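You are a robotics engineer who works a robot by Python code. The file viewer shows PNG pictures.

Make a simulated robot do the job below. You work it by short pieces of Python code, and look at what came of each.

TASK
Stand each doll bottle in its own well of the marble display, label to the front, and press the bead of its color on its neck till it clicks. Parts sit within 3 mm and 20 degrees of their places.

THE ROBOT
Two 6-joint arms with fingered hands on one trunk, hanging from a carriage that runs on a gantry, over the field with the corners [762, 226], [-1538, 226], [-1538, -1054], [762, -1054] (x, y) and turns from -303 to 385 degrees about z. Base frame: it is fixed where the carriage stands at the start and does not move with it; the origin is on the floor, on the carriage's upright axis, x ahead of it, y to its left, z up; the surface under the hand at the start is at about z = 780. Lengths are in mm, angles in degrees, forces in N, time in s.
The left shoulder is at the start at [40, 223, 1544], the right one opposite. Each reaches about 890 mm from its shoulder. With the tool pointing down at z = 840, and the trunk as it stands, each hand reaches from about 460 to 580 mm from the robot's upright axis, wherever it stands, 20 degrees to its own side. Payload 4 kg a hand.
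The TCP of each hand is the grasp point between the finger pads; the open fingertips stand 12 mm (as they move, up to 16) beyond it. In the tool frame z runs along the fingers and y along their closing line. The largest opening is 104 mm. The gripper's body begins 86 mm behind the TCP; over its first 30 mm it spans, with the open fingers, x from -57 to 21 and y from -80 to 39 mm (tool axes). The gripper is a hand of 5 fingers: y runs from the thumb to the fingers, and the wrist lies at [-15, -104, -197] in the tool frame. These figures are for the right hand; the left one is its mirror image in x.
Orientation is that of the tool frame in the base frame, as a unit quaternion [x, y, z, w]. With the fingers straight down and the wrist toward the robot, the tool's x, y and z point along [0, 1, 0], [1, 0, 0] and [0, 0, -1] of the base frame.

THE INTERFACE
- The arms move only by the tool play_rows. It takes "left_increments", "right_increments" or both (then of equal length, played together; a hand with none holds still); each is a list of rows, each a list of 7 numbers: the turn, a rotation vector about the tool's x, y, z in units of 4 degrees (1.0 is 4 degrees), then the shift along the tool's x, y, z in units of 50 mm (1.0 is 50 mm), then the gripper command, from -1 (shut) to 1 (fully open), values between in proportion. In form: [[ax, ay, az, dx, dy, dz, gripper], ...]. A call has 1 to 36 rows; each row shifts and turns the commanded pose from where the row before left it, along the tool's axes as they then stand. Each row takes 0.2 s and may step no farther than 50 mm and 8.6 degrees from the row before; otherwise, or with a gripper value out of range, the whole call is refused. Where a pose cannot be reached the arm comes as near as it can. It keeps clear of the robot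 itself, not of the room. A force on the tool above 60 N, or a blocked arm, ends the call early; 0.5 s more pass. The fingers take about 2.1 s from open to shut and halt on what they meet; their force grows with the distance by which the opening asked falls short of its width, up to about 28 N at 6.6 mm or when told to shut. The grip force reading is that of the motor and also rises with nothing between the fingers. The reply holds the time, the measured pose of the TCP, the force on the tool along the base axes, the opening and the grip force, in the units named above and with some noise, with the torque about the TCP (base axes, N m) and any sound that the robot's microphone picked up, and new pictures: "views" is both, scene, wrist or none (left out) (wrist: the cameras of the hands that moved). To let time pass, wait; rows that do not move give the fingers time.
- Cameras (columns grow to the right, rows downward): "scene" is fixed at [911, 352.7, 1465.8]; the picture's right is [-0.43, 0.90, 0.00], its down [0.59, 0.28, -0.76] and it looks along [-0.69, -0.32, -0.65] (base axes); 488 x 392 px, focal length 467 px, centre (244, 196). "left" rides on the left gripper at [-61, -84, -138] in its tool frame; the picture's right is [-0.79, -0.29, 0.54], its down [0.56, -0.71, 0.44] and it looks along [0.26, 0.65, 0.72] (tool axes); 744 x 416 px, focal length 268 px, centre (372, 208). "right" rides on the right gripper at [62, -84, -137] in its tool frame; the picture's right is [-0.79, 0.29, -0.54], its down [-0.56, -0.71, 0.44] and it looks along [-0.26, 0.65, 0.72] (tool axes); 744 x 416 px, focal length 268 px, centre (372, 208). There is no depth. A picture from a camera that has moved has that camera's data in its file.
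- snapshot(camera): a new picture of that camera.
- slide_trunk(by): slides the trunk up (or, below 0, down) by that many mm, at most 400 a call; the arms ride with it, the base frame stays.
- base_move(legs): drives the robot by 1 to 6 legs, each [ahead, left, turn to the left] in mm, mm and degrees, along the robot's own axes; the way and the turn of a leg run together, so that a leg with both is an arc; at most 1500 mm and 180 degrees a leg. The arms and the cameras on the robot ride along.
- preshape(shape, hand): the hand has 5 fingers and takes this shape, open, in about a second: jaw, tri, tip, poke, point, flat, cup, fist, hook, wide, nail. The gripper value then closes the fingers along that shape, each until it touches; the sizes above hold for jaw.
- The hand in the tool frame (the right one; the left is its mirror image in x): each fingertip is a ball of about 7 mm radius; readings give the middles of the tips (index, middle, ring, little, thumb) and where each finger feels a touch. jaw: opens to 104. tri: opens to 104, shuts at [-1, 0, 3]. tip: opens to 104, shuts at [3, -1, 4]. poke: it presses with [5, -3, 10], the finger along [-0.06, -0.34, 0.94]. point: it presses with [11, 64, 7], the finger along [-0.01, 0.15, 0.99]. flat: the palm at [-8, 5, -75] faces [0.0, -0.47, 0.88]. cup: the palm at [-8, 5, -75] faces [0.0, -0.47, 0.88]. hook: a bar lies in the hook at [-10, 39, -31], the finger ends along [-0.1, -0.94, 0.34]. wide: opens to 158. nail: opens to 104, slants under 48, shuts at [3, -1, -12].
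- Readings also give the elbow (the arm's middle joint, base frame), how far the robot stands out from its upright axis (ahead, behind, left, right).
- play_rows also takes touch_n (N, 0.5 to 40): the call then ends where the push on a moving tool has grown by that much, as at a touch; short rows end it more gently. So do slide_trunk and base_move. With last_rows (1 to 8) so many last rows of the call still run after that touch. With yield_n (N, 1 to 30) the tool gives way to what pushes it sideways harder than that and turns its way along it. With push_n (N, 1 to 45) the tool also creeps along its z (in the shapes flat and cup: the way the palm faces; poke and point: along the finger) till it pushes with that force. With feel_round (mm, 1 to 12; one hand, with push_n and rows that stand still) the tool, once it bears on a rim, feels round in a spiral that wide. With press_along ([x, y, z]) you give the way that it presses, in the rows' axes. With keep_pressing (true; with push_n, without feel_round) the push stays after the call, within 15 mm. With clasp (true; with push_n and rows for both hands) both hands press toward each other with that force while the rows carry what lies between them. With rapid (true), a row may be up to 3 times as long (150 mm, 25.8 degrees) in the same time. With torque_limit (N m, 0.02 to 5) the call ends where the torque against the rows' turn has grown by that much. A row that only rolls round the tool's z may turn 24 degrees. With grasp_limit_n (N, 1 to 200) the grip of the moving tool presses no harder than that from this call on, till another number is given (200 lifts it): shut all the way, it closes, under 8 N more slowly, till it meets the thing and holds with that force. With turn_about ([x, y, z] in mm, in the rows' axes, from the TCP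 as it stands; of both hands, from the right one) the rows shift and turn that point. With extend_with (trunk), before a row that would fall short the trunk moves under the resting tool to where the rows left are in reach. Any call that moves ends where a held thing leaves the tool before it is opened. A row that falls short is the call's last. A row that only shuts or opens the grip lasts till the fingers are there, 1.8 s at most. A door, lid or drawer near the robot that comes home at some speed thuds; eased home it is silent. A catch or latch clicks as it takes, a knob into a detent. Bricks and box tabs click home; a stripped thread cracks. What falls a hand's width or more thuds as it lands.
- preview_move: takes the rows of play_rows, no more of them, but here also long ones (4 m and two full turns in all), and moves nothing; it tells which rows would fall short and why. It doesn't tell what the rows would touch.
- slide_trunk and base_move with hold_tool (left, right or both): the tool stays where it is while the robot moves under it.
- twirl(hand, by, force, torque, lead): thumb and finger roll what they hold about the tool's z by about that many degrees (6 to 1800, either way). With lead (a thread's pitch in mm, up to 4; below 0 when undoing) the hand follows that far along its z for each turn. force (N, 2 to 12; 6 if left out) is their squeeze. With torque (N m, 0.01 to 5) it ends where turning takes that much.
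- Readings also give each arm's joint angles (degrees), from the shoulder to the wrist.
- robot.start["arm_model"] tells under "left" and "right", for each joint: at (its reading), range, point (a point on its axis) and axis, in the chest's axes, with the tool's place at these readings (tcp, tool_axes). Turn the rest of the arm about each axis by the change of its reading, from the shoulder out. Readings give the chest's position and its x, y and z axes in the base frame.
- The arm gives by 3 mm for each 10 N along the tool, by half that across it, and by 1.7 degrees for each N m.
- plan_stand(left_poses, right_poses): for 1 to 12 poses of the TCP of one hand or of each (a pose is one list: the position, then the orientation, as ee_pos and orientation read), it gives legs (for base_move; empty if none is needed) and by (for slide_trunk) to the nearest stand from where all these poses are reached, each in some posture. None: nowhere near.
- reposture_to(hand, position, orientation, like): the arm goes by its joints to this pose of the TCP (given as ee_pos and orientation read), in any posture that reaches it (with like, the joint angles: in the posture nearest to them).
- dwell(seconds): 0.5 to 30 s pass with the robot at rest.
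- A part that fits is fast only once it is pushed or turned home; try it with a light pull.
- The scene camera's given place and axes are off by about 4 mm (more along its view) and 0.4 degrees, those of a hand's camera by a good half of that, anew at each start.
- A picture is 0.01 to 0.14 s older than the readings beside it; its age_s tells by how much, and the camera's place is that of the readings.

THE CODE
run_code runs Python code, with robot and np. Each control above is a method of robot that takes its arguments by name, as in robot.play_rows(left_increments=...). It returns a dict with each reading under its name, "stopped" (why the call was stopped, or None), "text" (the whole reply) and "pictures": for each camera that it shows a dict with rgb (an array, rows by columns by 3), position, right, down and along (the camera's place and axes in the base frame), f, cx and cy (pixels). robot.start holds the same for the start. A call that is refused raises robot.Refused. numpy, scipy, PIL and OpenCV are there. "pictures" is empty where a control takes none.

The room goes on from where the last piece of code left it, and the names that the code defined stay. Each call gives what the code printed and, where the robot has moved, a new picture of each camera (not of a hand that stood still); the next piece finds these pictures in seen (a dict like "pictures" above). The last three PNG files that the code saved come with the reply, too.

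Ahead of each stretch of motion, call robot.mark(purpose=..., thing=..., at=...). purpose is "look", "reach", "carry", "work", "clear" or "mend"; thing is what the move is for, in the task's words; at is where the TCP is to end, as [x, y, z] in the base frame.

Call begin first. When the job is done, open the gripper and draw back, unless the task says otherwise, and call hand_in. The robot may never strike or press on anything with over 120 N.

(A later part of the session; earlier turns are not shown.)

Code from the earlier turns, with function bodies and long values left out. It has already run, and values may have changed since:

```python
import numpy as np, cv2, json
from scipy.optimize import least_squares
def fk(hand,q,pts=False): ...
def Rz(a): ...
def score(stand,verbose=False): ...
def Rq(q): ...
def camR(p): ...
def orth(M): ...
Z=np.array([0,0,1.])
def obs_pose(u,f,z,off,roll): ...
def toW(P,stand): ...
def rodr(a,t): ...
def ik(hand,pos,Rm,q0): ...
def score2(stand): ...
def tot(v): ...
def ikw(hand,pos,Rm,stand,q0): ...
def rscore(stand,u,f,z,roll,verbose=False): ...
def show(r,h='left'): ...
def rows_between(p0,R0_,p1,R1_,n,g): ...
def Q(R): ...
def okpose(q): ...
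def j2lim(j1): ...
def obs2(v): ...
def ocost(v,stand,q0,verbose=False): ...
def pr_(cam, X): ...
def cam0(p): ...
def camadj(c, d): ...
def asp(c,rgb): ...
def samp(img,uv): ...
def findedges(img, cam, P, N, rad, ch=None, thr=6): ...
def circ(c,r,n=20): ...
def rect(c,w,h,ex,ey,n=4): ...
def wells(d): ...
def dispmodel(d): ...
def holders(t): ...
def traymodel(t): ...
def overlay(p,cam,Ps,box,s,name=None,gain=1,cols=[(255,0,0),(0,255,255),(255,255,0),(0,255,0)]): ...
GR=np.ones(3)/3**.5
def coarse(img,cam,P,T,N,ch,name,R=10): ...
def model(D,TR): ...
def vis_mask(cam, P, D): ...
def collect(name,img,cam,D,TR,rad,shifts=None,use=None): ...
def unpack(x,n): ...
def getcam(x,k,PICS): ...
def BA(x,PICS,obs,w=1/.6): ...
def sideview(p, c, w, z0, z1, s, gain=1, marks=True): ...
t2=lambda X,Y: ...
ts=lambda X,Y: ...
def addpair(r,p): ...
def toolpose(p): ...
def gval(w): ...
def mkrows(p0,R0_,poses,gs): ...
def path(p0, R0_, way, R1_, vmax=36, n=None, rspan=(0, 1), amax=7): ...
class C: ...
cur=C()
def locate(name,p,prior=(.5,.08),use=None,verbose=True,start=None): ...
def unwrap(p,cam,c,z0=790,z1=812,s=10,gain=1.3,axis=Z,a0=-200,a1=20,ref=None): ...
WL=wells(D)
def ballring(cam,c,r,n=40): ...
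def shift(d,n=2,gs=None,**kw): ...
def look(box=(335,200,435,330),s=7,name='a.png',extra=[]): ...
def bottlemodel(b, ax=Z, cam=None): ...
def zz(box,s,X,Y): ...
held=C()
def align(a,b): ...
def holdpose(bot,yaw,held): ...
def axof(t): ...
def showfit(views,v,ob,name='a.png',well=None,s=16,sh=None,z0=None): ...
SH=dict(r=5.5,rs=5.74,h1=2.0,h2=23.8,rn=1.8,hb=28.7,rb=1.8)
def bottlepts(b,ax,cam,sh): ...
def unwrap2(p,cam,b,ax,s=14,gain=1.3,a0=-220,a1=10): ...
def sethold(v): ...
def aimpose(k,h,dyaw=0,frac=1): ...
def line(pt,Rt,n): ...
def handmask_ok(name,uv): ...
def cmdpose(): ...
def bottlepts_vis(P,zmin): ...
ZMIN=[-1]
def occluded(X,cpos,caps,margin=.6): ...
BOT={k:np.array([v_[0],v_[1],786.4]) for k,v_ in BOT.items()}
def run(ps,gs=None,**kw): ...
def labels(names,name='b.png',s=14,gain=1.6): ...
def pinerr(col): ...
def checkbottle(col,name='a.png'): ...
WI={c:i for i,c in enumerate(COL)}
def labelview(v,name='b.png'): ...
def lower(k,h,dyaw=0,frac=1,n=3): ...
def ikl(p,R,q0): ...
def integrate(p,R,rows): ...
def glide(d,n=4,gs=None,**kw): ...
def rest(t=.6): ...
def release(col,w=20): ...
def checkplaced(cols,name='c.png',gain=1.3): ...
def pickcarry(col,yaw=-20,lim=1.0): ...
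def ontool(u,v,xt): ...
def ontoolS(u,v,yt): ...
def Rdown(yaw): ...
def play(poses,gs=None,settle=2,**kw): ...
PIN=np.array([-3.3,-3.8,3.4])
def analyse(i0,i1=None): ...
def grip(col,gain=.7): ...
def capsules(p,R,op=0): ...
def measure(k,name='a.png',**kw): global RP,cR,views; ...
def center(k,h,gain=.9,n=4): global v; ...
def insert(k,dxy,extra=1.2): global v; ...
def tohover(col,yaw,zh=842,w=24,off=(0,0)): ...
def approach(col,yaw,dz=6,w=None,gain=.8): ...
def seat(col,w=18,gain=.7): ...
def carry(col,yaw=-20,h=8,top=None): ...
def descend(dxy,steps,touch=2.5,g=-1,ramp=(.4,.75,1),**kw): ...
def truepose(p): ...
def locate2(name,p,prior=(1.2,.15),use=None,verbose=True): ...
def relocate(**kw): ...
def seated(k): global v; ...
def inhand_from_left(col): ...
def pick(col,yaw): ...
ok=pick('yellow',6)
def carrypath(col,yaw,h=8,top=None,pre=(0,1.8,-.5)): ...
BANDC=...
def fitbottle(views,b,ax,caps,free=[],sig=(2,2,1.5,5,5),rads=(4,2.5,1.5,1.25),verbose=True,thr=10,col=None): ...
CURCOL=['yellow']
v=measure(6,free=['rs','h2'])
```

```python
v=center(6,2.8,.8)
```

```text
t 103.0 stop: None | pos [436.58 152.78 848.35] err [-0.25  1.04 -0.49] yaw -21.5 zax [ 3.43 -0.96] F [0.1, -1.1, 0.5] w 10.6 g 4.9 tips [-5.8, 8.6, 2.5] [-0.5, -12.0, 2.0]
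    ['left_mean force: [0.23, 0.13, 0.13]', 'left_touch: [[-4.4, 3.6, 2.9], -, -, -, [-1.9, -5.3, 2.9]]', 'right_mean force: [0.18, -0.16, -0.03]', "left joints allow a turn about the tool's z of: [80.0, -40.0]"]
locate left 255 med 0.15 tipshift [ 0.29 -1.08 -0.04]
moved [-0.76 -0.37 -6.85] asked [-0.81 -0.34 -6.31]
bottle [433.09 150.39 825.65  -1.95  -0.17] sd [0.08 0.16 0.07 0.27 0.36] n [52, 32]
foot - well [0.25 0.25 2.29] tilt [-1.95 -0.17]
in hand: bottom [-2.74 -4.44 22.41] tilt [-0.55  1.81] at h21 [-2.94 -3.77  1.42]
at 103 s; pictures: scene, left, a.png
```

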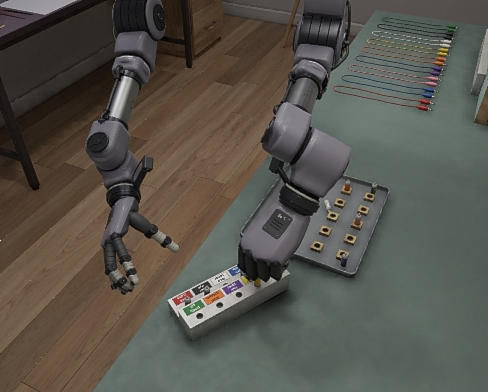

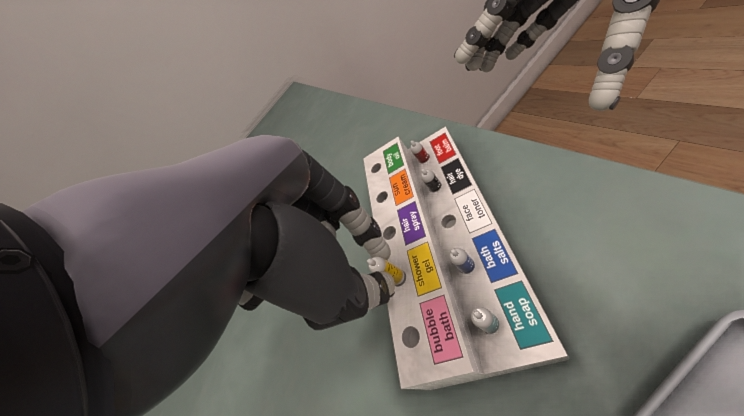

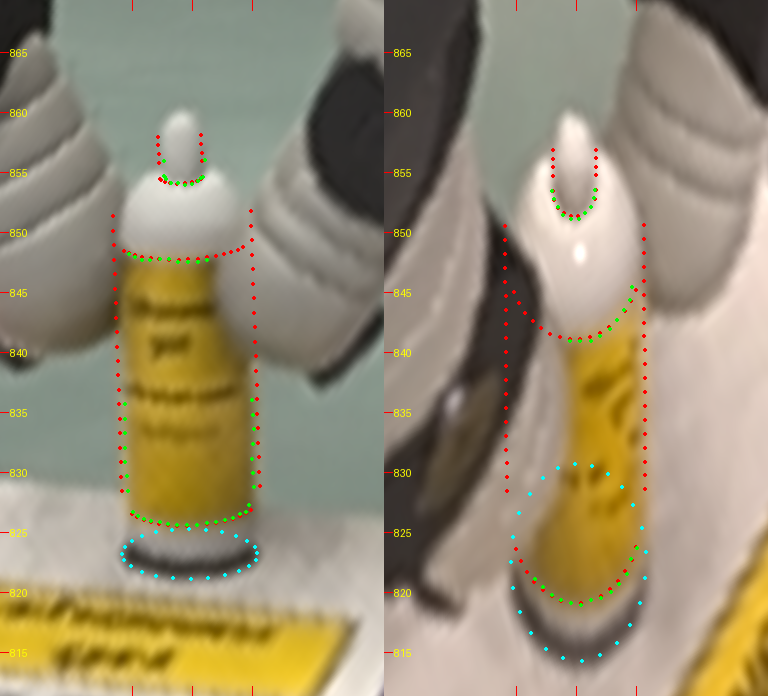

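```python
def insert(k,dxy,extra=1.0):
    global v
    dep=v[2]-(WL[k][2]-9)+extra;p0=cur.p.copy();h0=v[2]-WL[k][2]
    st_=[.5,.9,1.1];rem=dep-sum(st_)-(1+.8+.6+.5);n=int(np.ceil(rem/1.6));st_+= [rem/n]*n+[1,.8,.6,.5]
    zs=np.cumsum(st_);fr=[.5,.9]+[1]*len(zs);up=-np.radians(v[3:5])*16
    ps=[(p0+np.r_[np.array(dxy)*f_+up*np.clip((z-h0-1)/7,0,1),-z],cur.R) for z,f_ in zip(zs,fr)]
    r=play(ps,-1,touch_n=2.5);relocate();print('moved',cur.p-p0)
    bb=cur.p+cur.R@held.b
    if bb[2]<WL[k][2]-4: seated(k);return v[2]<WL[k][2]-8.2
    v=measure(k);return False
ok=insert(6,[-.2,-.2])
if ok:
    release('yellow');r=tohover('pink',-8,off=(.5,-1.8));labels(['pink','purple'],gain=1.4,s=16);checkplaced(['yellow'])
```

```text
t 106.1 stop: stopped in row 12 (left hand): the force on the tool changed by as much as was asked; the commanded pose now lies on the row's line, as far along as the tool got | pos [436.48 153.43 838.29] err [-0.74  1.87  2.27] yaw -21.4 zax [ 3.4  -0.96] F [-0.8, -0.8, 1.3] w 10.5 g 4.9 tips [-6.3, 9.5, 4.6] [-1.4, -11.0, 2.3]
    ['left_touch: [[-5.1, 5.2, 1.6], -, -, -, [-2.8, -5.7, 3.1]]', "left joints allow a turn about the tool's z of: [70.0, -40.0]", "stopped in row 12 (left hand): the force on the tool changed by as much as was asked; the commanded pose now lies on the row's line, as far along as the tool got"]
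locate left 250 med 0.17 tipshift [ 1.05 -1.01 -1.12]
moved [  0.66   0.7  -11.13]
bottle [432.81 150.25 814.39   1.87  -0.02] sd [0.22 0.28 0.1  0.48 0.61] n [25, 18]
foot - well [-0.03  0.11 -8.97] tilt [ 1.87 -0.02] hand says [ 0.9   0.96 -8.84]
t 107.6 stop: None | pos [436.48 153.34 838.09] err [-1.06  0.93  0.91] yaw -21.4 zax [ 3.4  -0.96] F [-1.0, 0.0, 0.6] w 19.1 g 0.0 tips [-6.9, 16.7, 4.5] [-0.1, -17.7, 3.6]
    ['left_mean force: [0.1, -0.07, 0.36]', 'right_mean force: [0.05, -0.13, 0.09]', "left joints allow a turn about the tool's z of: [70.0, -40.0]"]
locate left 251 med 0.16 tipshift [ 0.91 -1.09 -1.26]
moved [-0.15 -0.16 -0.34] asked [0 0 0]
t 110.6 stop: None | pos [181.19 264.55 845.02] err [-0.69  1.53 -0.63] yaw -8.3 zax [ 4.04 -0.48] F [-0.3, 0.7, 0.4] w 22.8 g 0.0 tips [-6.5, 18.3, 4.1] [-0.2, -19.6, 2.6]
    ['left_mean force: [-0.09, -0.08, 0.17]', 'right_mean force: [0.47, -0.08, -0.29]', "left joints allow a turn about the tool's z of: [120.0, -170.0]"]
locate left 419 med 0.15 tipshift [ 0.77 -0.85  0.13]
true err [ 0.07  0.68 -0.5 ]
yellow foot - well [ 0.12  0.01 -8.88] tilt [0.37 0.01]
at 111 s; pictures: scene, left, a.png, b.png, c.png
```

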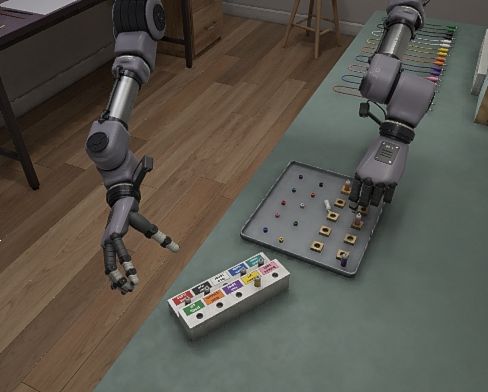

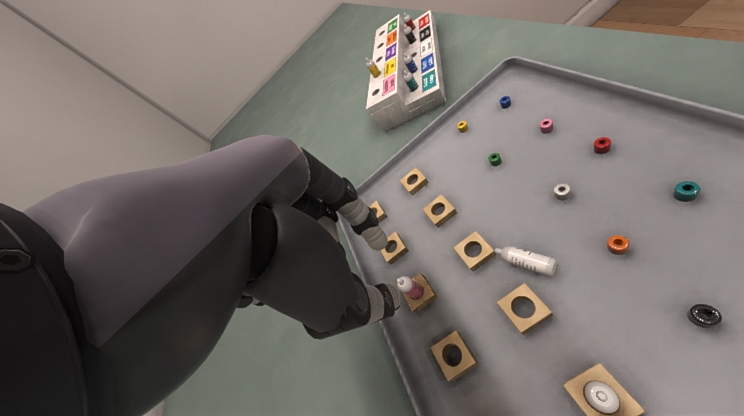

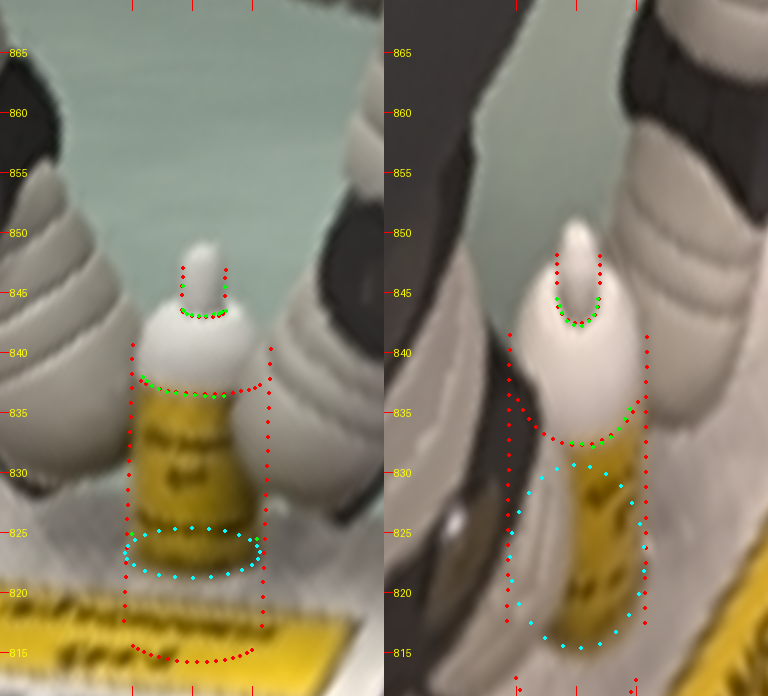

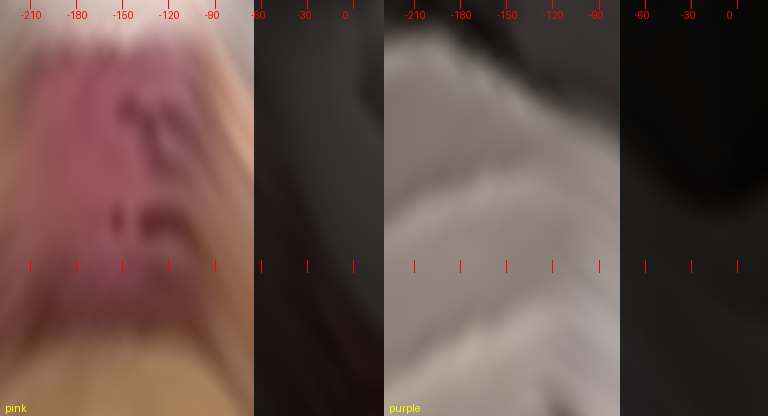

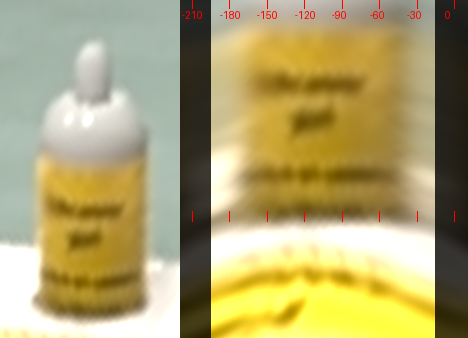

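```python
CURCOL[0]='pink'
ok=pick('pink',-8);print(ok)
if ok: v=carry('pink',-24)
```

```text
t 112.1 stop: None | pos [180.39 267.07 815.75] err [-0.98  2.26 -0.41] yaw -7.8 zax [ 3.99 -0.31] F [0.6, 0.8, 0.1] w 22.8 g 0.1 tips [-6.5, 18.3, 4.1] [-0.2, -19.6, 2.6]
    ['left_mean force: [-0.22, 0.13, -0.15]', 'right_mean force: [0.03, 0.28, 0.31]', "left joints allow a turn about the tool's z of: [140.0, -190.0]"]
locate left 382 med 0.14 tipshift [ 0.63 -1.57  0.56]
true err [-0.36  0.69  0.16]
[ 0.35 -0.69 -6.15]
bottle [177.39 261.96 786.4    0.     0.  ] sd [0.13 0.11 0.05 0.05 0.05] n [14]
pink seen - assumed [-0.01 -0.08  0.  ]
t 113.6 stop: None | pos [180.66 265.82 809.81] err [-0.6   0.8  -0.36] yaw -7.9 zax [ 4.01 -0.39] F [0.3, -0.2, -0.3] w 17.7 g 0.1 tips [-6.8, 15.0, 4.0] [-0.2, -16.9, 3.7]
    ["left joints allow a turn about the tool's z of: [150.0, -190.0]"]
locate left 369 med 0.15 tipshift [ 1.39 -0.65  0.62]
pinch err [-0.69 -0.35 -0.26]
t 115.4 stop: None | pos [180.69 265.93 809.84] err [-0.89  1.02 -0.41] yaw -7.9 zax [ 4.02 -0.38] F [0.9, 0.4, 0.8] w 7.3 g 4.6 tips [-5.8, 7.7, 3.5] [-0.6, -13.8, 3.0]
    ['left_mean force: [0.05, 0.33, 0.07]', 'left_touch: [[-3.9, 3.4, 4.0], -, -, -, [-2.7, -6.7, 3.5]]', 'right_mean force: [-0.01, 0.2, -0.01]', "left joints allow a turn about the tool's z of: [150.0, -190.0]"]
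locate left 365 med 0.15 tipshift [ 1.12 -0.64  0.2 ]
pinch err [-0.54 -0.36 -0.16]
grip ok True pinch height 19.968194672971094
bottle [177.34 262.11 786.4   -0.9    0.51] sd [0.55 0.55 0.1  1.09 1.1 ] n [15]
pinched at [-3.64 -4.57  3.35] tilt [0.28 3.23]
True
t 118.3 stop: None | pos [403.66 175.02 854.19] err [-1.95  2.1  -0.26] yaw -24.2 zax [ 3.12 -1.29] F [0.2, -0.1, -0.3] w 7.5 g 4.6 tips [-5.8, 7.7, 3.5] [0.9, -12.5, 2.5]
    ['left_mean force: [0.14, 0.22, -0.35]', 'left_touch: [[-4.3, 3.0, 4.2], -, -, -, [-1.7, -6.7, 3.5]]', 'right_mean force: [0.09, -0.31, 0.19]', "left joints allow a turn about the tool's z of: [100.0, -60.0]"]
locate left 265 med 0.15 tipshift [ 1.08 -2.9   1.02]
true err [-0.87 -0.8   0.76]
bottle [398.76 170.88 832.     0.51  -0.27] sd [0.06 0.16 0.06 0.21 0.36] n [53, 33]
foot - well [-1.38  1.29  8.64] tilt [ 0.51 -0.27]
in hand: bottom [-3.61 -6.3  22.87] tilt [0.03 3.94] at h21 [-3.6  -4.85  1.92]
at 118 s; pictures: scene, left, c.png, a.png, b.png
```

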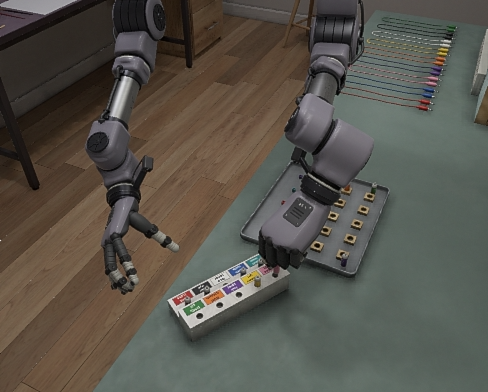

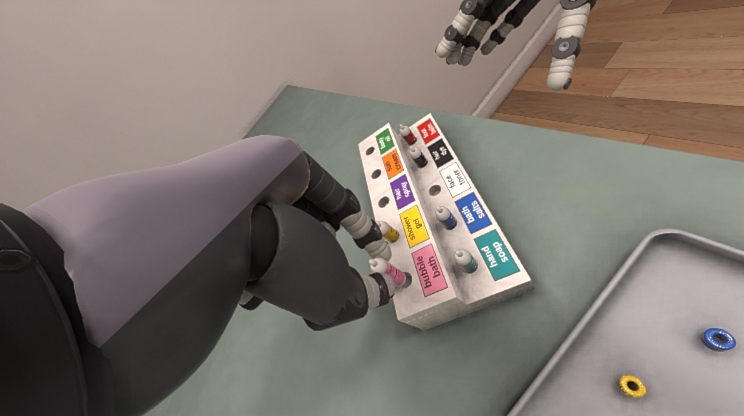

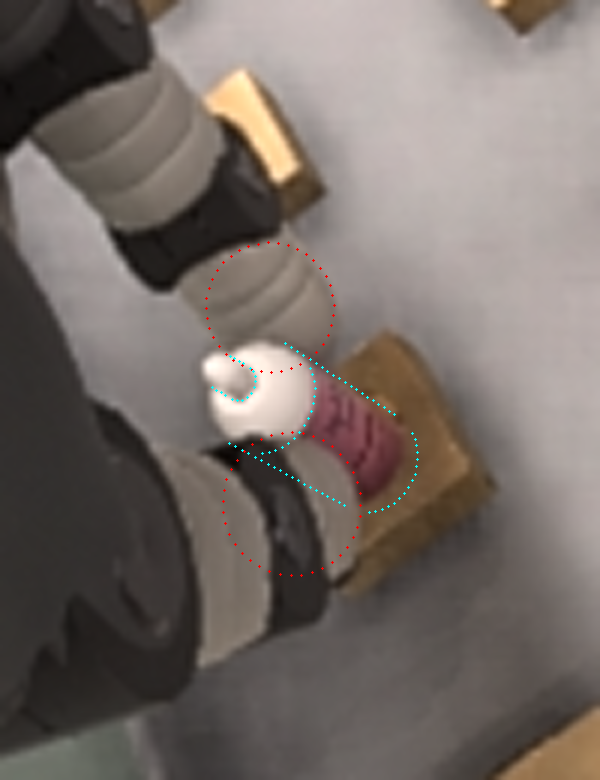

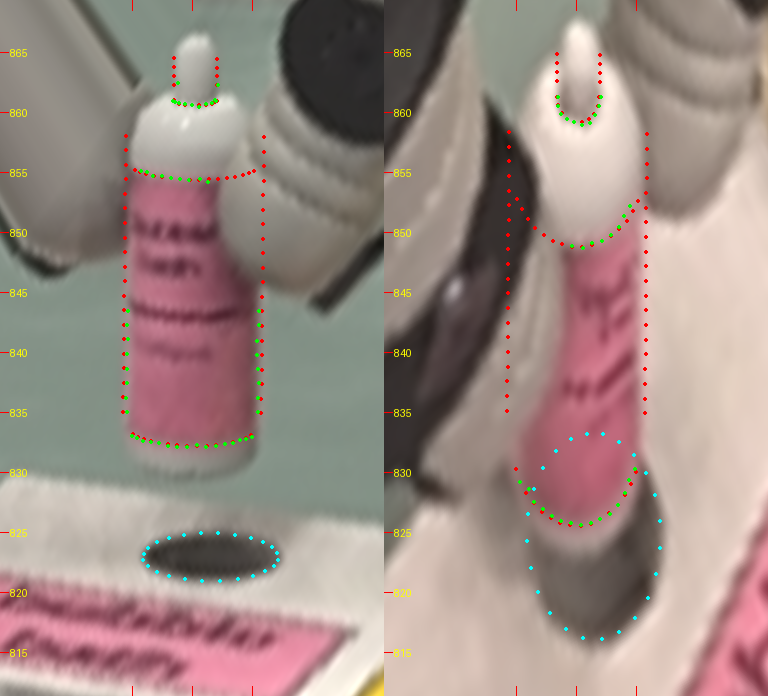

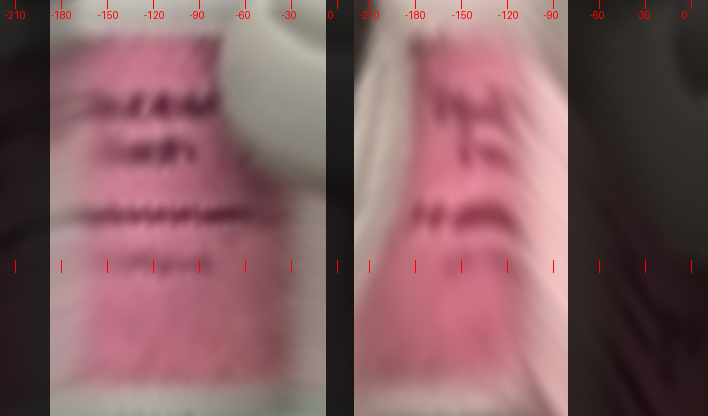

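```python
def place(k):
    global v
    v=center(k,2.8,.75)
    e=WL[k][:2]-v[:2]
    if np.linalg.norm(e)>.9:
        v=center(k,2.0,.65,3);e=WL[k][:2]-v[:2]
        if np.linalg.norm(e)>.9: return False
    return insert(k,e*.7)
ok=place(5);print(ok)
```

```text
t 119.6 stop: None | pos [406.06 172.82 850.6 ] err [0.29 1.67 1.23] yaw -24.1 zax [ 3.22 -1.21] F [0.5, -0.6, -0.7] w 7.6 g 4.8 tips [-5.8, 7.7, 3.5] [-1.1, -13.4, 2.8]
    ['left_mean force: [0.19, -0.24, 0.12]', 'left_touch: [[-5.2, 3.5, 4.3], -, -, -, [-2.0, -7.0, 3.4]]', 'right_mean force: [0.08, -0.07, -0.25]', "left joints allow a turn about the tool's z of: [100.0, -60.0]"]
locate left 258 med 0.13 tipshift [ 0.23 -2.03 -1.45]
moved [ 1.55 -1.33 -6.06] asked [ 1.03 -0.97 -5.84]
bottle [399.74 169.23 825.9    1.55  -1.01] sd [0.06 0.16 0.06 0.19 0.36] n [53, 31]
foot - well [-0.4  -0.36  2.54] tilt [ 1.55 -1.01]
in hand: bottom [-4.17 -6.68 22.88] tilt [-0.13  5.17] at h21 [-4.22 -4.79  1.97]
t 122.5 stop: None | pos [406.55 174.22 837.88] err [0.41 2.89 1.28] yaw -24.1 zax [ 3.09 -1.12] F [-0.5, 0.4, 2.6] w 6.2 g 5.1 tips [-5.8, 7.7, 3.5] [-0.3, -13.4, 3.1]
    ['left_touch: [[-3.9, 3.4, 4.6], -, -, -, [-1.4, -6.5, 2.7]]', "left joints allow a turn about the tool's z of: [90.0, -60.0]"]
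locate left 253 med 0.13 tipshift [ 0.27 -2.89  0.11]
moved [  0.52   0.54 -11.15]
bottle [400.16 169.62 814.54   1.87   0.93] sd [0.29 0.29 0.09 0.58 0.62] n [21, 16]
foot - well [ 0.01  0.03 -8.82] tilt [1.87 0.93] hand says [ 0.12  0.2  -8.61]
True
at 122 s; pictures: scene, left, a.png
```

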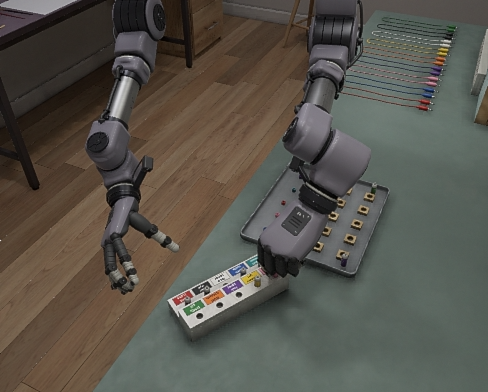

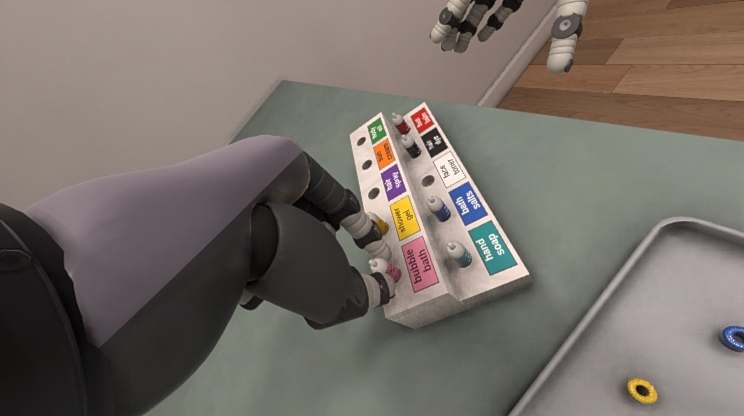

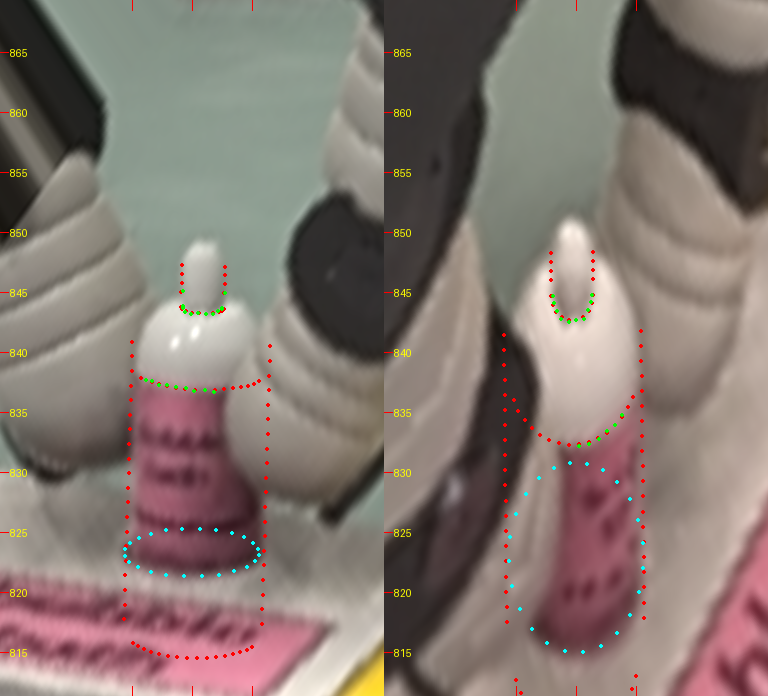

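```python
release('pink');r=tohover('purple',38,off=(.5,-1.0));CURCOL[0]='pink';checkplaced(['pink'])
CURCOL[0]='purple';ZMIN[0]=780
vv=checkbottle('purple');BOT['purple'][:2]=vv[:2];labels(['purple'],s=16)
```

```text
t 124.0 stop: None | pos [406.17 173.53 838.59] err [-0.64  2.2   0.59] yaw -24.1 zax [ 3.1  -1.14] F [-0.3, 0.3, 0.2] w 20.6 g 0.0 tips [-7.2, 15.7, 4.4] [-0.1, -18.4, 3.0]
    ['left_mean force: [-0.29, -0.04, 0.82]', 'right_mean force: [-0.18, 0.32, -0.24]', "left joints allow a turn about the tool's z of: [90.0, -60.0]"]
locate left 253 med 0.14 tipshift [ 0.59 -2.23 -1.37]
moved [-0.05 -0.03 -0.78] asked [0 0 0]
t 128.5 stop: None | pos [293.52 272.78 844.31] err [-1.05  1.79 -1.35] yaw 38.1 zax [3.25 2.27] F [0.5, -0.5, -0.1] w 23.6 g 0.0 tips [-6.5, 17.6, 3.8] [0.2, -20.2, 2.8]
    ['left_mean force: [0.37, 0.2, 0.25]', 'right_mean force: [-0.02, -0.35, -0.34]', "left joints allow a turn about the tool's z of: [190.0, -140.0]"]
locate left 202 med 0.19 tipshift [-0.54  1.    1.49]
true err [-1.59  2.79  0.15]
pink foot - well [ 0.34 -0.07 -8.75] tilt [ 0.25 -0.15]
bottle [293.51 266.89 786.4    0.     0.  ] sd [0.12 0.12 0.05 0.05 0.05] n [14]
purple seen - assumed [ 0.21 -0.31  0.  ]
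at 129 s; pictures: scene, left, c.png, a.png, b.png
```

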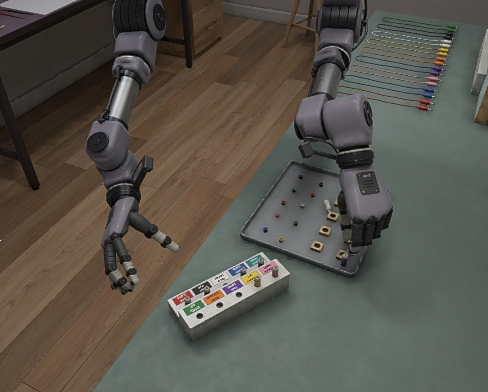

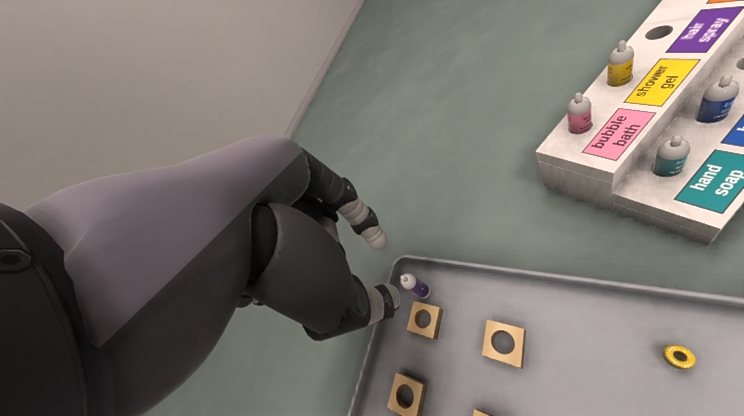

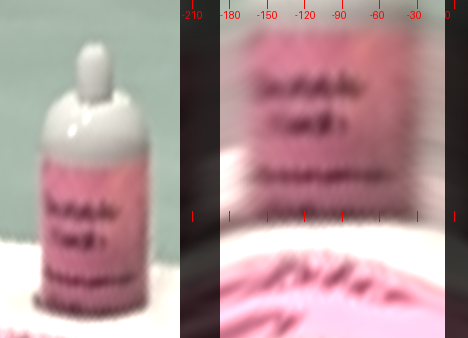

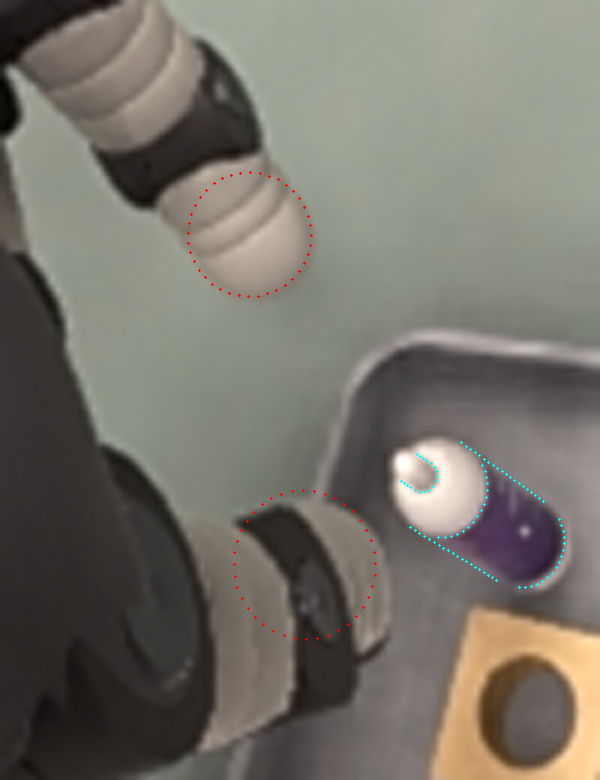

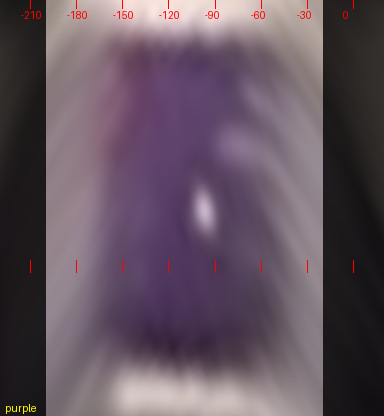

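```python
def inhand_from_left(col):
    ZMIN[0]=793 if col not in ('purple','green') else 780
    v,ob,sh=fitbottle([(cur.pic,cur.cam)],BOT[col],Z,capsules(cur.p,cur.R),sig=(.8,.8,.1,3,3),rads=(4,2.5,1.5,1.25))
    ax=axof(v[3:5]);hgt=(cur.p+cur.R@PIN)[2]-786.4;pc=cur.R.T@(v[:3]+ax*hgt-cur.p)
    a=.5*(cur.R.T@ax)+.5*np.array([0,.06,-1]);a/=np.linalg.norm(a)
    held.a=a;held.b=pc-a*hgt;print('pinched at',pc,'tilt',np.degrees(a[:2]))
    look(s=6,name='c.png',extra=[bottlepts(v[:3],ax,cur.cam,SH)[0]]);return pc
def pick(col,yaw):
    ZMIN[0]=793 if col not in ('purple','green') else 780
    approach(col,yaw);print(pinerr(col));vv=checkbottle(col);labels([col],s=16)
    if np.linalg.norm((vv[:3]-BOT[col])[:2])>1: print('bottle not where assumed');return False
    if col in ('purple','green'): BOT[col][:2]=vv[:2]
    seat(col);e=pinerr(col)
    if not(np.linalg.norm(e[:2])<2 and abs(e[2])<2): return False
    ok=grip(col);pc=inhand_from_left(col)
    return cur.r['left_grasp_force']>2.5 and cur.r['left_grip_width']>3 and -5.2<pc[0]<-1.5
ok=pick('purple',42);print(ok)
```

```text
t 130.2 stop: None | pos [294.17 270.33 816.12] err [ 0.23 -1.4  -0.03] yaw 41.9 zax [2.97 2.74] F [0.7, 0.0, 0.4] w 23.6 g 0.0 tips [-6.5, 17.6, 3.8] [0.2, -20.2, 2.8]
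    ['left_mean force: [0.27, 0.35, -0.12]', 'right_mean force: [-0.17, 0.24, -0.26]', "left joints allow a turn about the tool's z of: [200.0, -140.0]"]
locate left 126 med 0.18 tipshift [-0.17  1.49 -0.01]
true err [ 0.06  0.09 -0.04]
[-0.05 -0.09 -5.95]
bottle [293.58 267.16 786.4   -0.     0.  ] sd [0.12 0.15 0.05 0.05 0.05] n [10]
purple seen - assumed [0.07 0.26 0.  ]
t 131.6 stop: None | pos [294.99 270.89 808.5 ] err [ 0.98 -1.04 -1.66] yaw 41.8 zax [2.85 2.86] F [0.5, -0.4, 0.6] w 16.5 g 0.0 tips [-7.0, 13.6, 4.4] [0.5, -14.7, 2.2]
    ["left joints allow a turn about the tool's z of: [200.0, -140.0]"]
locate left 115 med 0.2 tipshift [-0.38  1.08  0.68]
pinch err [-0.59  0.01  0.98]
t 133.5 stop: None | pos [293.33 270.47 809.37] err [-0.86 -1.5  -0.5 ] yaw 41.9 zax [2.86 2.85] F [-0.9, 0.2, 0.0] w 6.8 g 4.7 tips [-6.2, 8.3, 4.1] [1.0, -12.0, 2.3]
    ['left_mean force: [0.14, 0.1, 0.09]', 'left_touch: [[-3.7, 3.3, 3.7], -, -, -, [-0.5, -6.5, 3.1]]', 'right_mean force: [-0.06, 0.01, 0.01]', "left joints allow a turn about the tool's z of: [200.0, -140.0]"]
locate left 116 med 0.18 tipshift [0.21 1.12 0.73]
pinch err [-0.03  0.62 -0.02]
grip ok True pinch height 20.03630321108585
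bottle [293.32 267.17 786.4   -1.7    0.27] sd [0.71 0.71 0.1  1.38 1.38] n [10]
pinched at [-2.68 -3.74  3.41] tilt [0.71 3.21]
True
at 133 s; pictures: scene, left, a.png, b.png, c.png
```

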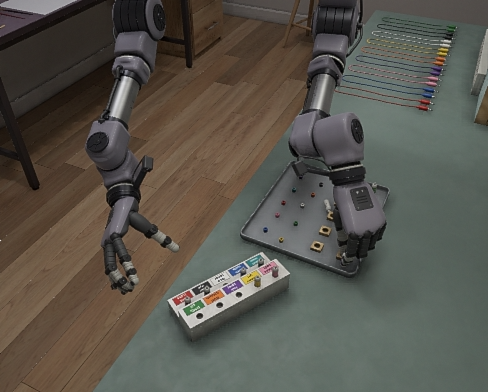

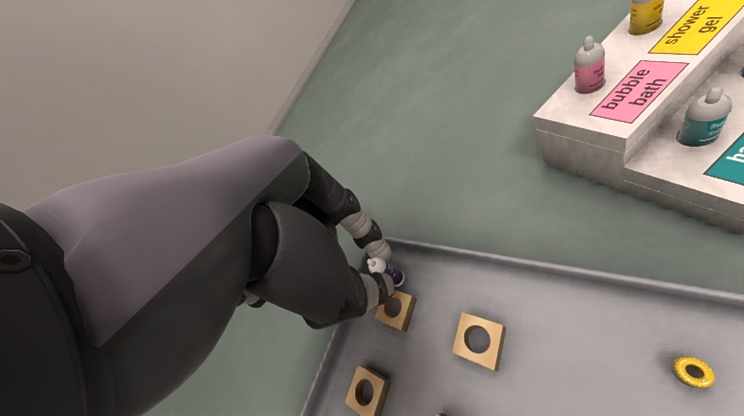

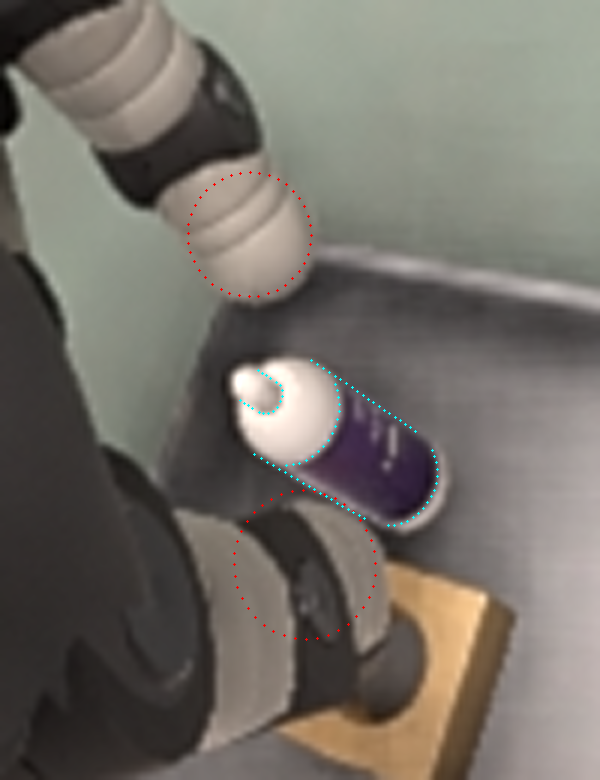

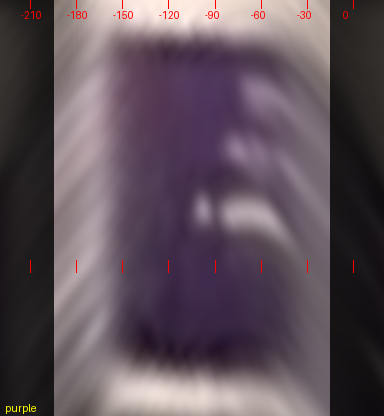

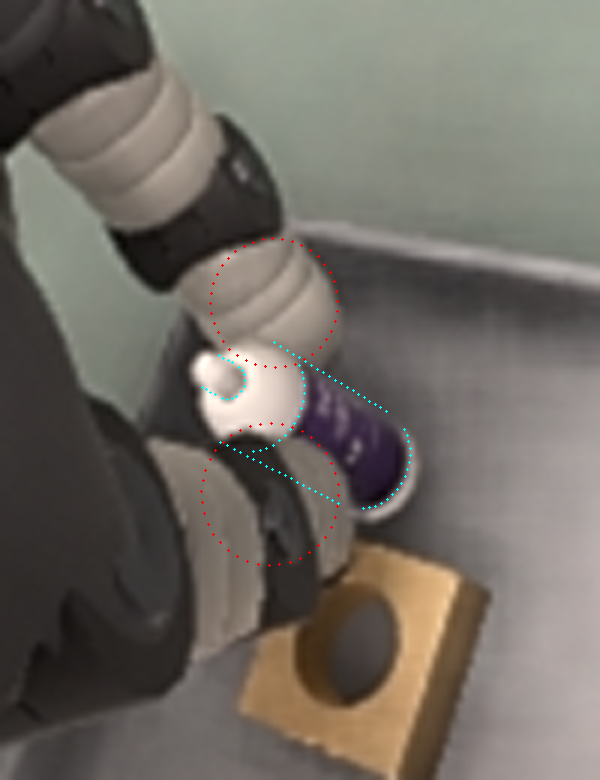

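```python
STANDING=['teal','blue','black','red','yellow','pink']
def clearance(ps,off,skip=None):
    # least height of a carried point over the tops of standing bottles near the way
    m=99;pts_=np.array([p+R@off for p,R in ps]);pts_=np.vstack([np.linspace(a,b,8) for a,b in zip(pts_[:-1],pts_[1:])])
    for c in STANDING:
        if c==skip: continue
        w=WL[WI[c]];near=np.linalg.norm(pts_[:,:2]-w[:2],axis=1)<18
        if near.any(): m=min(m,pts_[near,2].min()-(w[2]+26))
    return m
def carrypath(col,yaw,h=8,top=None,pre=(0,1.3,-.5)):
    k=WI[col];pt,Rt=holdpose(WL[k]+[0,0,h]+pre,yaw,held);p0=cur.p.copy()
    top=top or 884;dirn=(pt-p0)*[1,1,0];L_=np.linalg.norm(dirn);dirn/=L_
    zt=lambda P,z:np.r_[P[:2],z]
    s1=np.clip((375-p0[0])/dirn[0],60,L_-45)
    way=[p0+[0,0,22],zt(p0+dirn*6,850),zt(p0+dirn*32,866),zt(p0+dirn*s1,top-1),zt(pt-dirn*28,top),zt(pt-dirn*6,top-10),pt+[0,0,9],pt]
    ps=path(cur.p,cur.R,way,Rt,vmax=38,rspan=(.13,.87),amax=7.5);print('rows',len(ps),'clearance',clearance(ps,held.b))
    assert clearance(ps,held.b)>5
    return ps
v=carry('purple',-38)
```

```text
rows 22 clearance 9.537958175690392
t 138.4 stop: None | pos [470.66 131.71 854.12] err [ 0.7  -0.18 -0.43] yaw -37.8 zax [ 2.89 -1.31] F [-0.6, -0.1, -0.4] w 6.3 g 5.2 tips [-6.2, 8.3, 4.1] [-0.5, -11.9, 2.8]
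    ['left_mean force: [0.49, 0.11, -0.11]', 'left_touch: [[-4.9, 2.9, 3.7], -, -, -, [-0.9, -7.1, 2.6]]', 'right_mean force: [-0.01, -0.31, -0.17]', "left joints allow a turn about the tool's z of: [50.0, -40.0]"]
locate left 206 med 0.17 tipshift [ 0.9  -3.15  0.45]
true err [ 1.6  -3.32  0.02]
bottle [466.69 129.18 831.51  -1.1   -1.08] sd [0.11 0.2  0.08 0.32 0.44] n [46, 26]
foot - well [ 1.15 -1.52  8.15] tilt [-1.1  -1.08]
in hand: bottom [-2.77 -5.45 22.76] tilt [-0.85  2.87] at h21 [-3.08 -4.39  1.79]
at 138 s; pictures: scene, left, a.png, b.png
```

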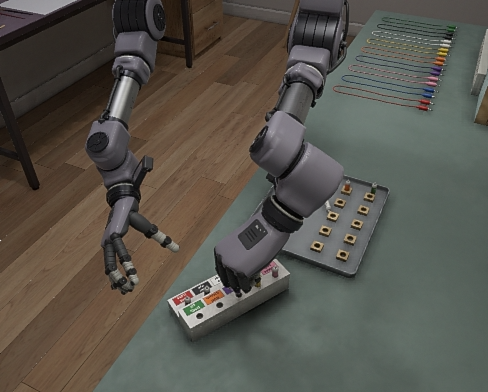

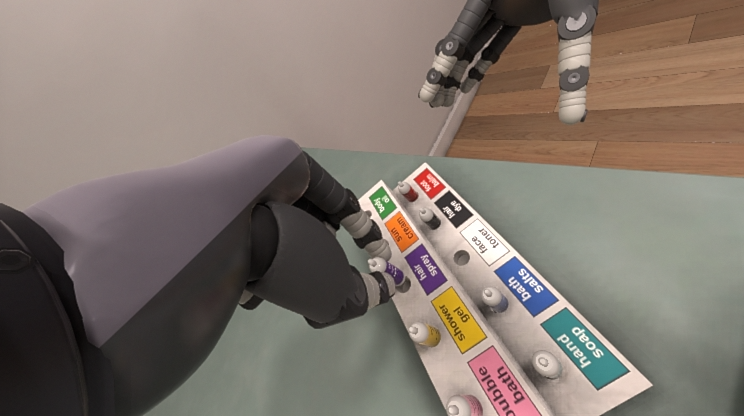

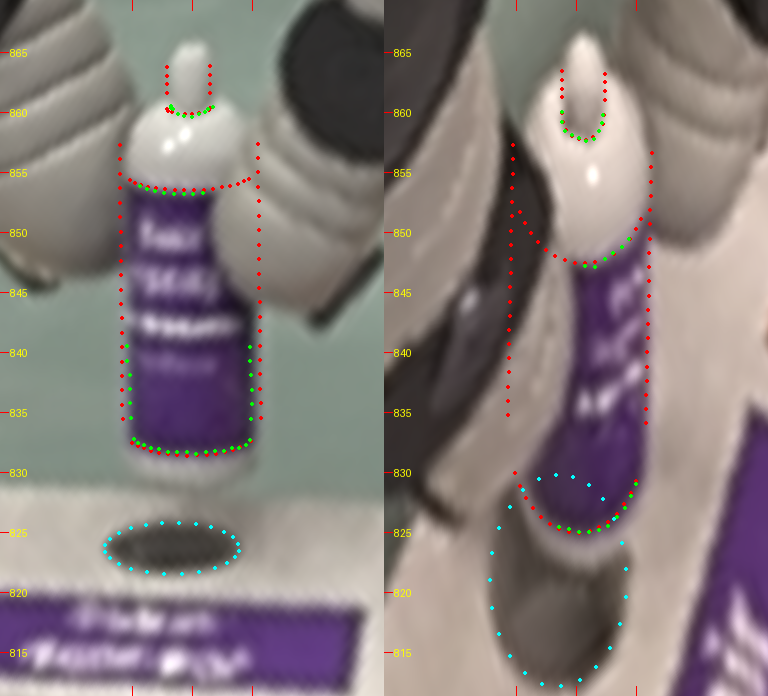

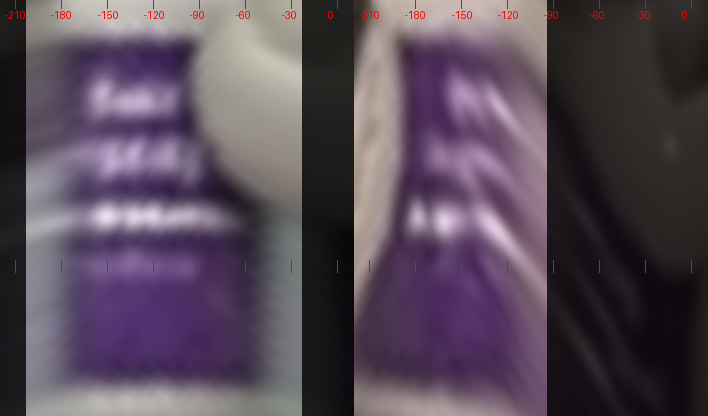

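```python
ok=place(7);print(ok)
```

```text
t 139.7 stop: None | pos [471.11 132.87 848.54] err [ 0.42  3.17 -0.68] yaw -37.7 zax [ 2.95 -1.3 ] F [0.2, -0.2, 0.2] w 5.3 g 5.1 tips [-5.9, 8.6, 4.7] [-0.5, -11.9, 2.8]
    ['left_mean force: [-0.4, -0.28, -0.41]', 'left_touch: [[-4.9, 4.4, 4.1], -, -, -, [-1.8, -6.4, 3.4]]', 'right_mean force: [0.08, 0.16, -0.24]', "left joints allow a turn about the tool's z of: [40.0, -40.0]"]
locate left 204 med 0.19 tipshift [-0.65 -2.62  0.92]
moved [-1.1   1.69 -5.11] asked [-0.86  1.14 -5.35]
bottle [465.71 131.12 826.27  -0.54  -2.74] sd [0.14 0.25 0.09 0.36 0.53] n [39, 25]
foot - well [0.17 0.42 2.91] tilt [-0.54 -2.74]
in hand: bottom [-2.5  -5.52 22.89] tilt [-1.82  4.33] at h21 [-3.16 -3.94  1.96]
t 142.4 stop: None | pos [470.91 133.19 837.23] err [0.42 2.47 0.69] yaw -37.8 zax [ 2.95 -1.24] F [0.1, -0.9, 0.6] w 5.2 g 4.8 tips [-5.9, 8.6, 4.7] [-0.5, -11.9, 2.8]
    ['left_touch: [[-5.0, 4.1, 4.1], -, -, -, [-1.6, -5.7, 3.2]]', "left joints allow a turn about the tool's z of: [40.0, -50.0]"]
locate left 194 med 0.18 tipshift [-0.8  -2.21  0.36]
moved [ -0.35   0.73 -11.86]
bottle [465.55 130.71 814.29  -0.38  -0.31] sd [0.29 0.29 0.11 0.62 0.61] n [17, 16]
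foot - well [ 0.01  0.01 -9.07] tilt [-0.38 -0.31] hand says [-0.17  1.16 -8.95]
True
at 142 s; pictures: scene, left, a.png
```

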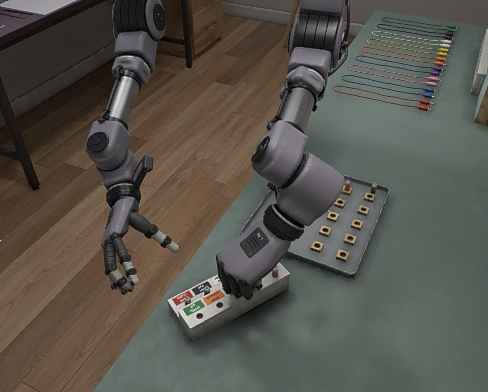

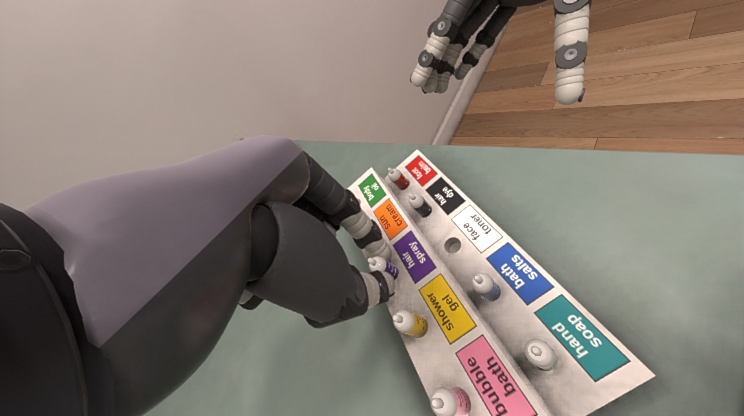

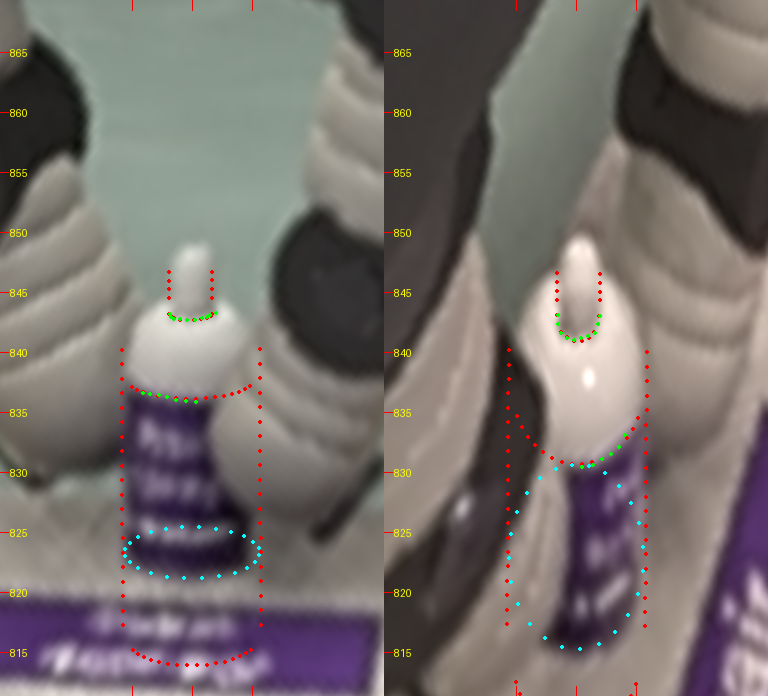

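```python
release('purple');STANDING.append('purple');r=tohover('orange',-19,off=(.5,-1.8));checkplaced(['purple'])
CURCOL[0]='orange';labels(['orange'],s=16)
LO=cur.pic
```

```text
t 144.0 stop: None | pos [469.03 133.18 836.58] err [-1.09  2.2  -1.02] yaw -37.9 zax [ 2.92 -1.3 ] F [0.6, -0.3, -1.1] w 20.8 g 0.0 tips [-6.6, 17.0, 4.6] [-0.9, -17.6, 2.8]
    ['left_mean force: [0.1, -0.23, 0.55]', 'right_mean force: [-0.15, -0.33, -0.21]', "left joints allow a turn about the tool's z of: [40.0, -50.0]"]
locate left 197 med 0.18 tipshift [ 0.71 -1.61  0.24]
moved [-0.38  0.6  -0.78] asked [0 0 0]
t 147.7 stop: None | pos [ 85.78 216.2  843.09] err [ 0.83  3.67 -2.57] yaw -19.0 zax [ 3.92 -1.25] F [-0.6, -0.8, -0.4] w 24.3 g 0.0 tips [-7.4, 19.5, 4.3] [-0.4, -19.9, 2.7]
    ['left_mean force: [-0.13, -0.3, 0.03]', 'right_mean force: [-0.02, -0.33, -0.25]', "left joints allow a turn about the tool's z of: [120.0, -110.0]"]
locate left 339 med 0.18 tipshift [-1.09 -2.72 -0.29]
true err [-0.25  0.96 -2.85]
purple foot - well [-0.15  0.11 -8.85] tilt [-1.01  0.22]
at 148 s; pictures: scene, left, c.png, b.png
```

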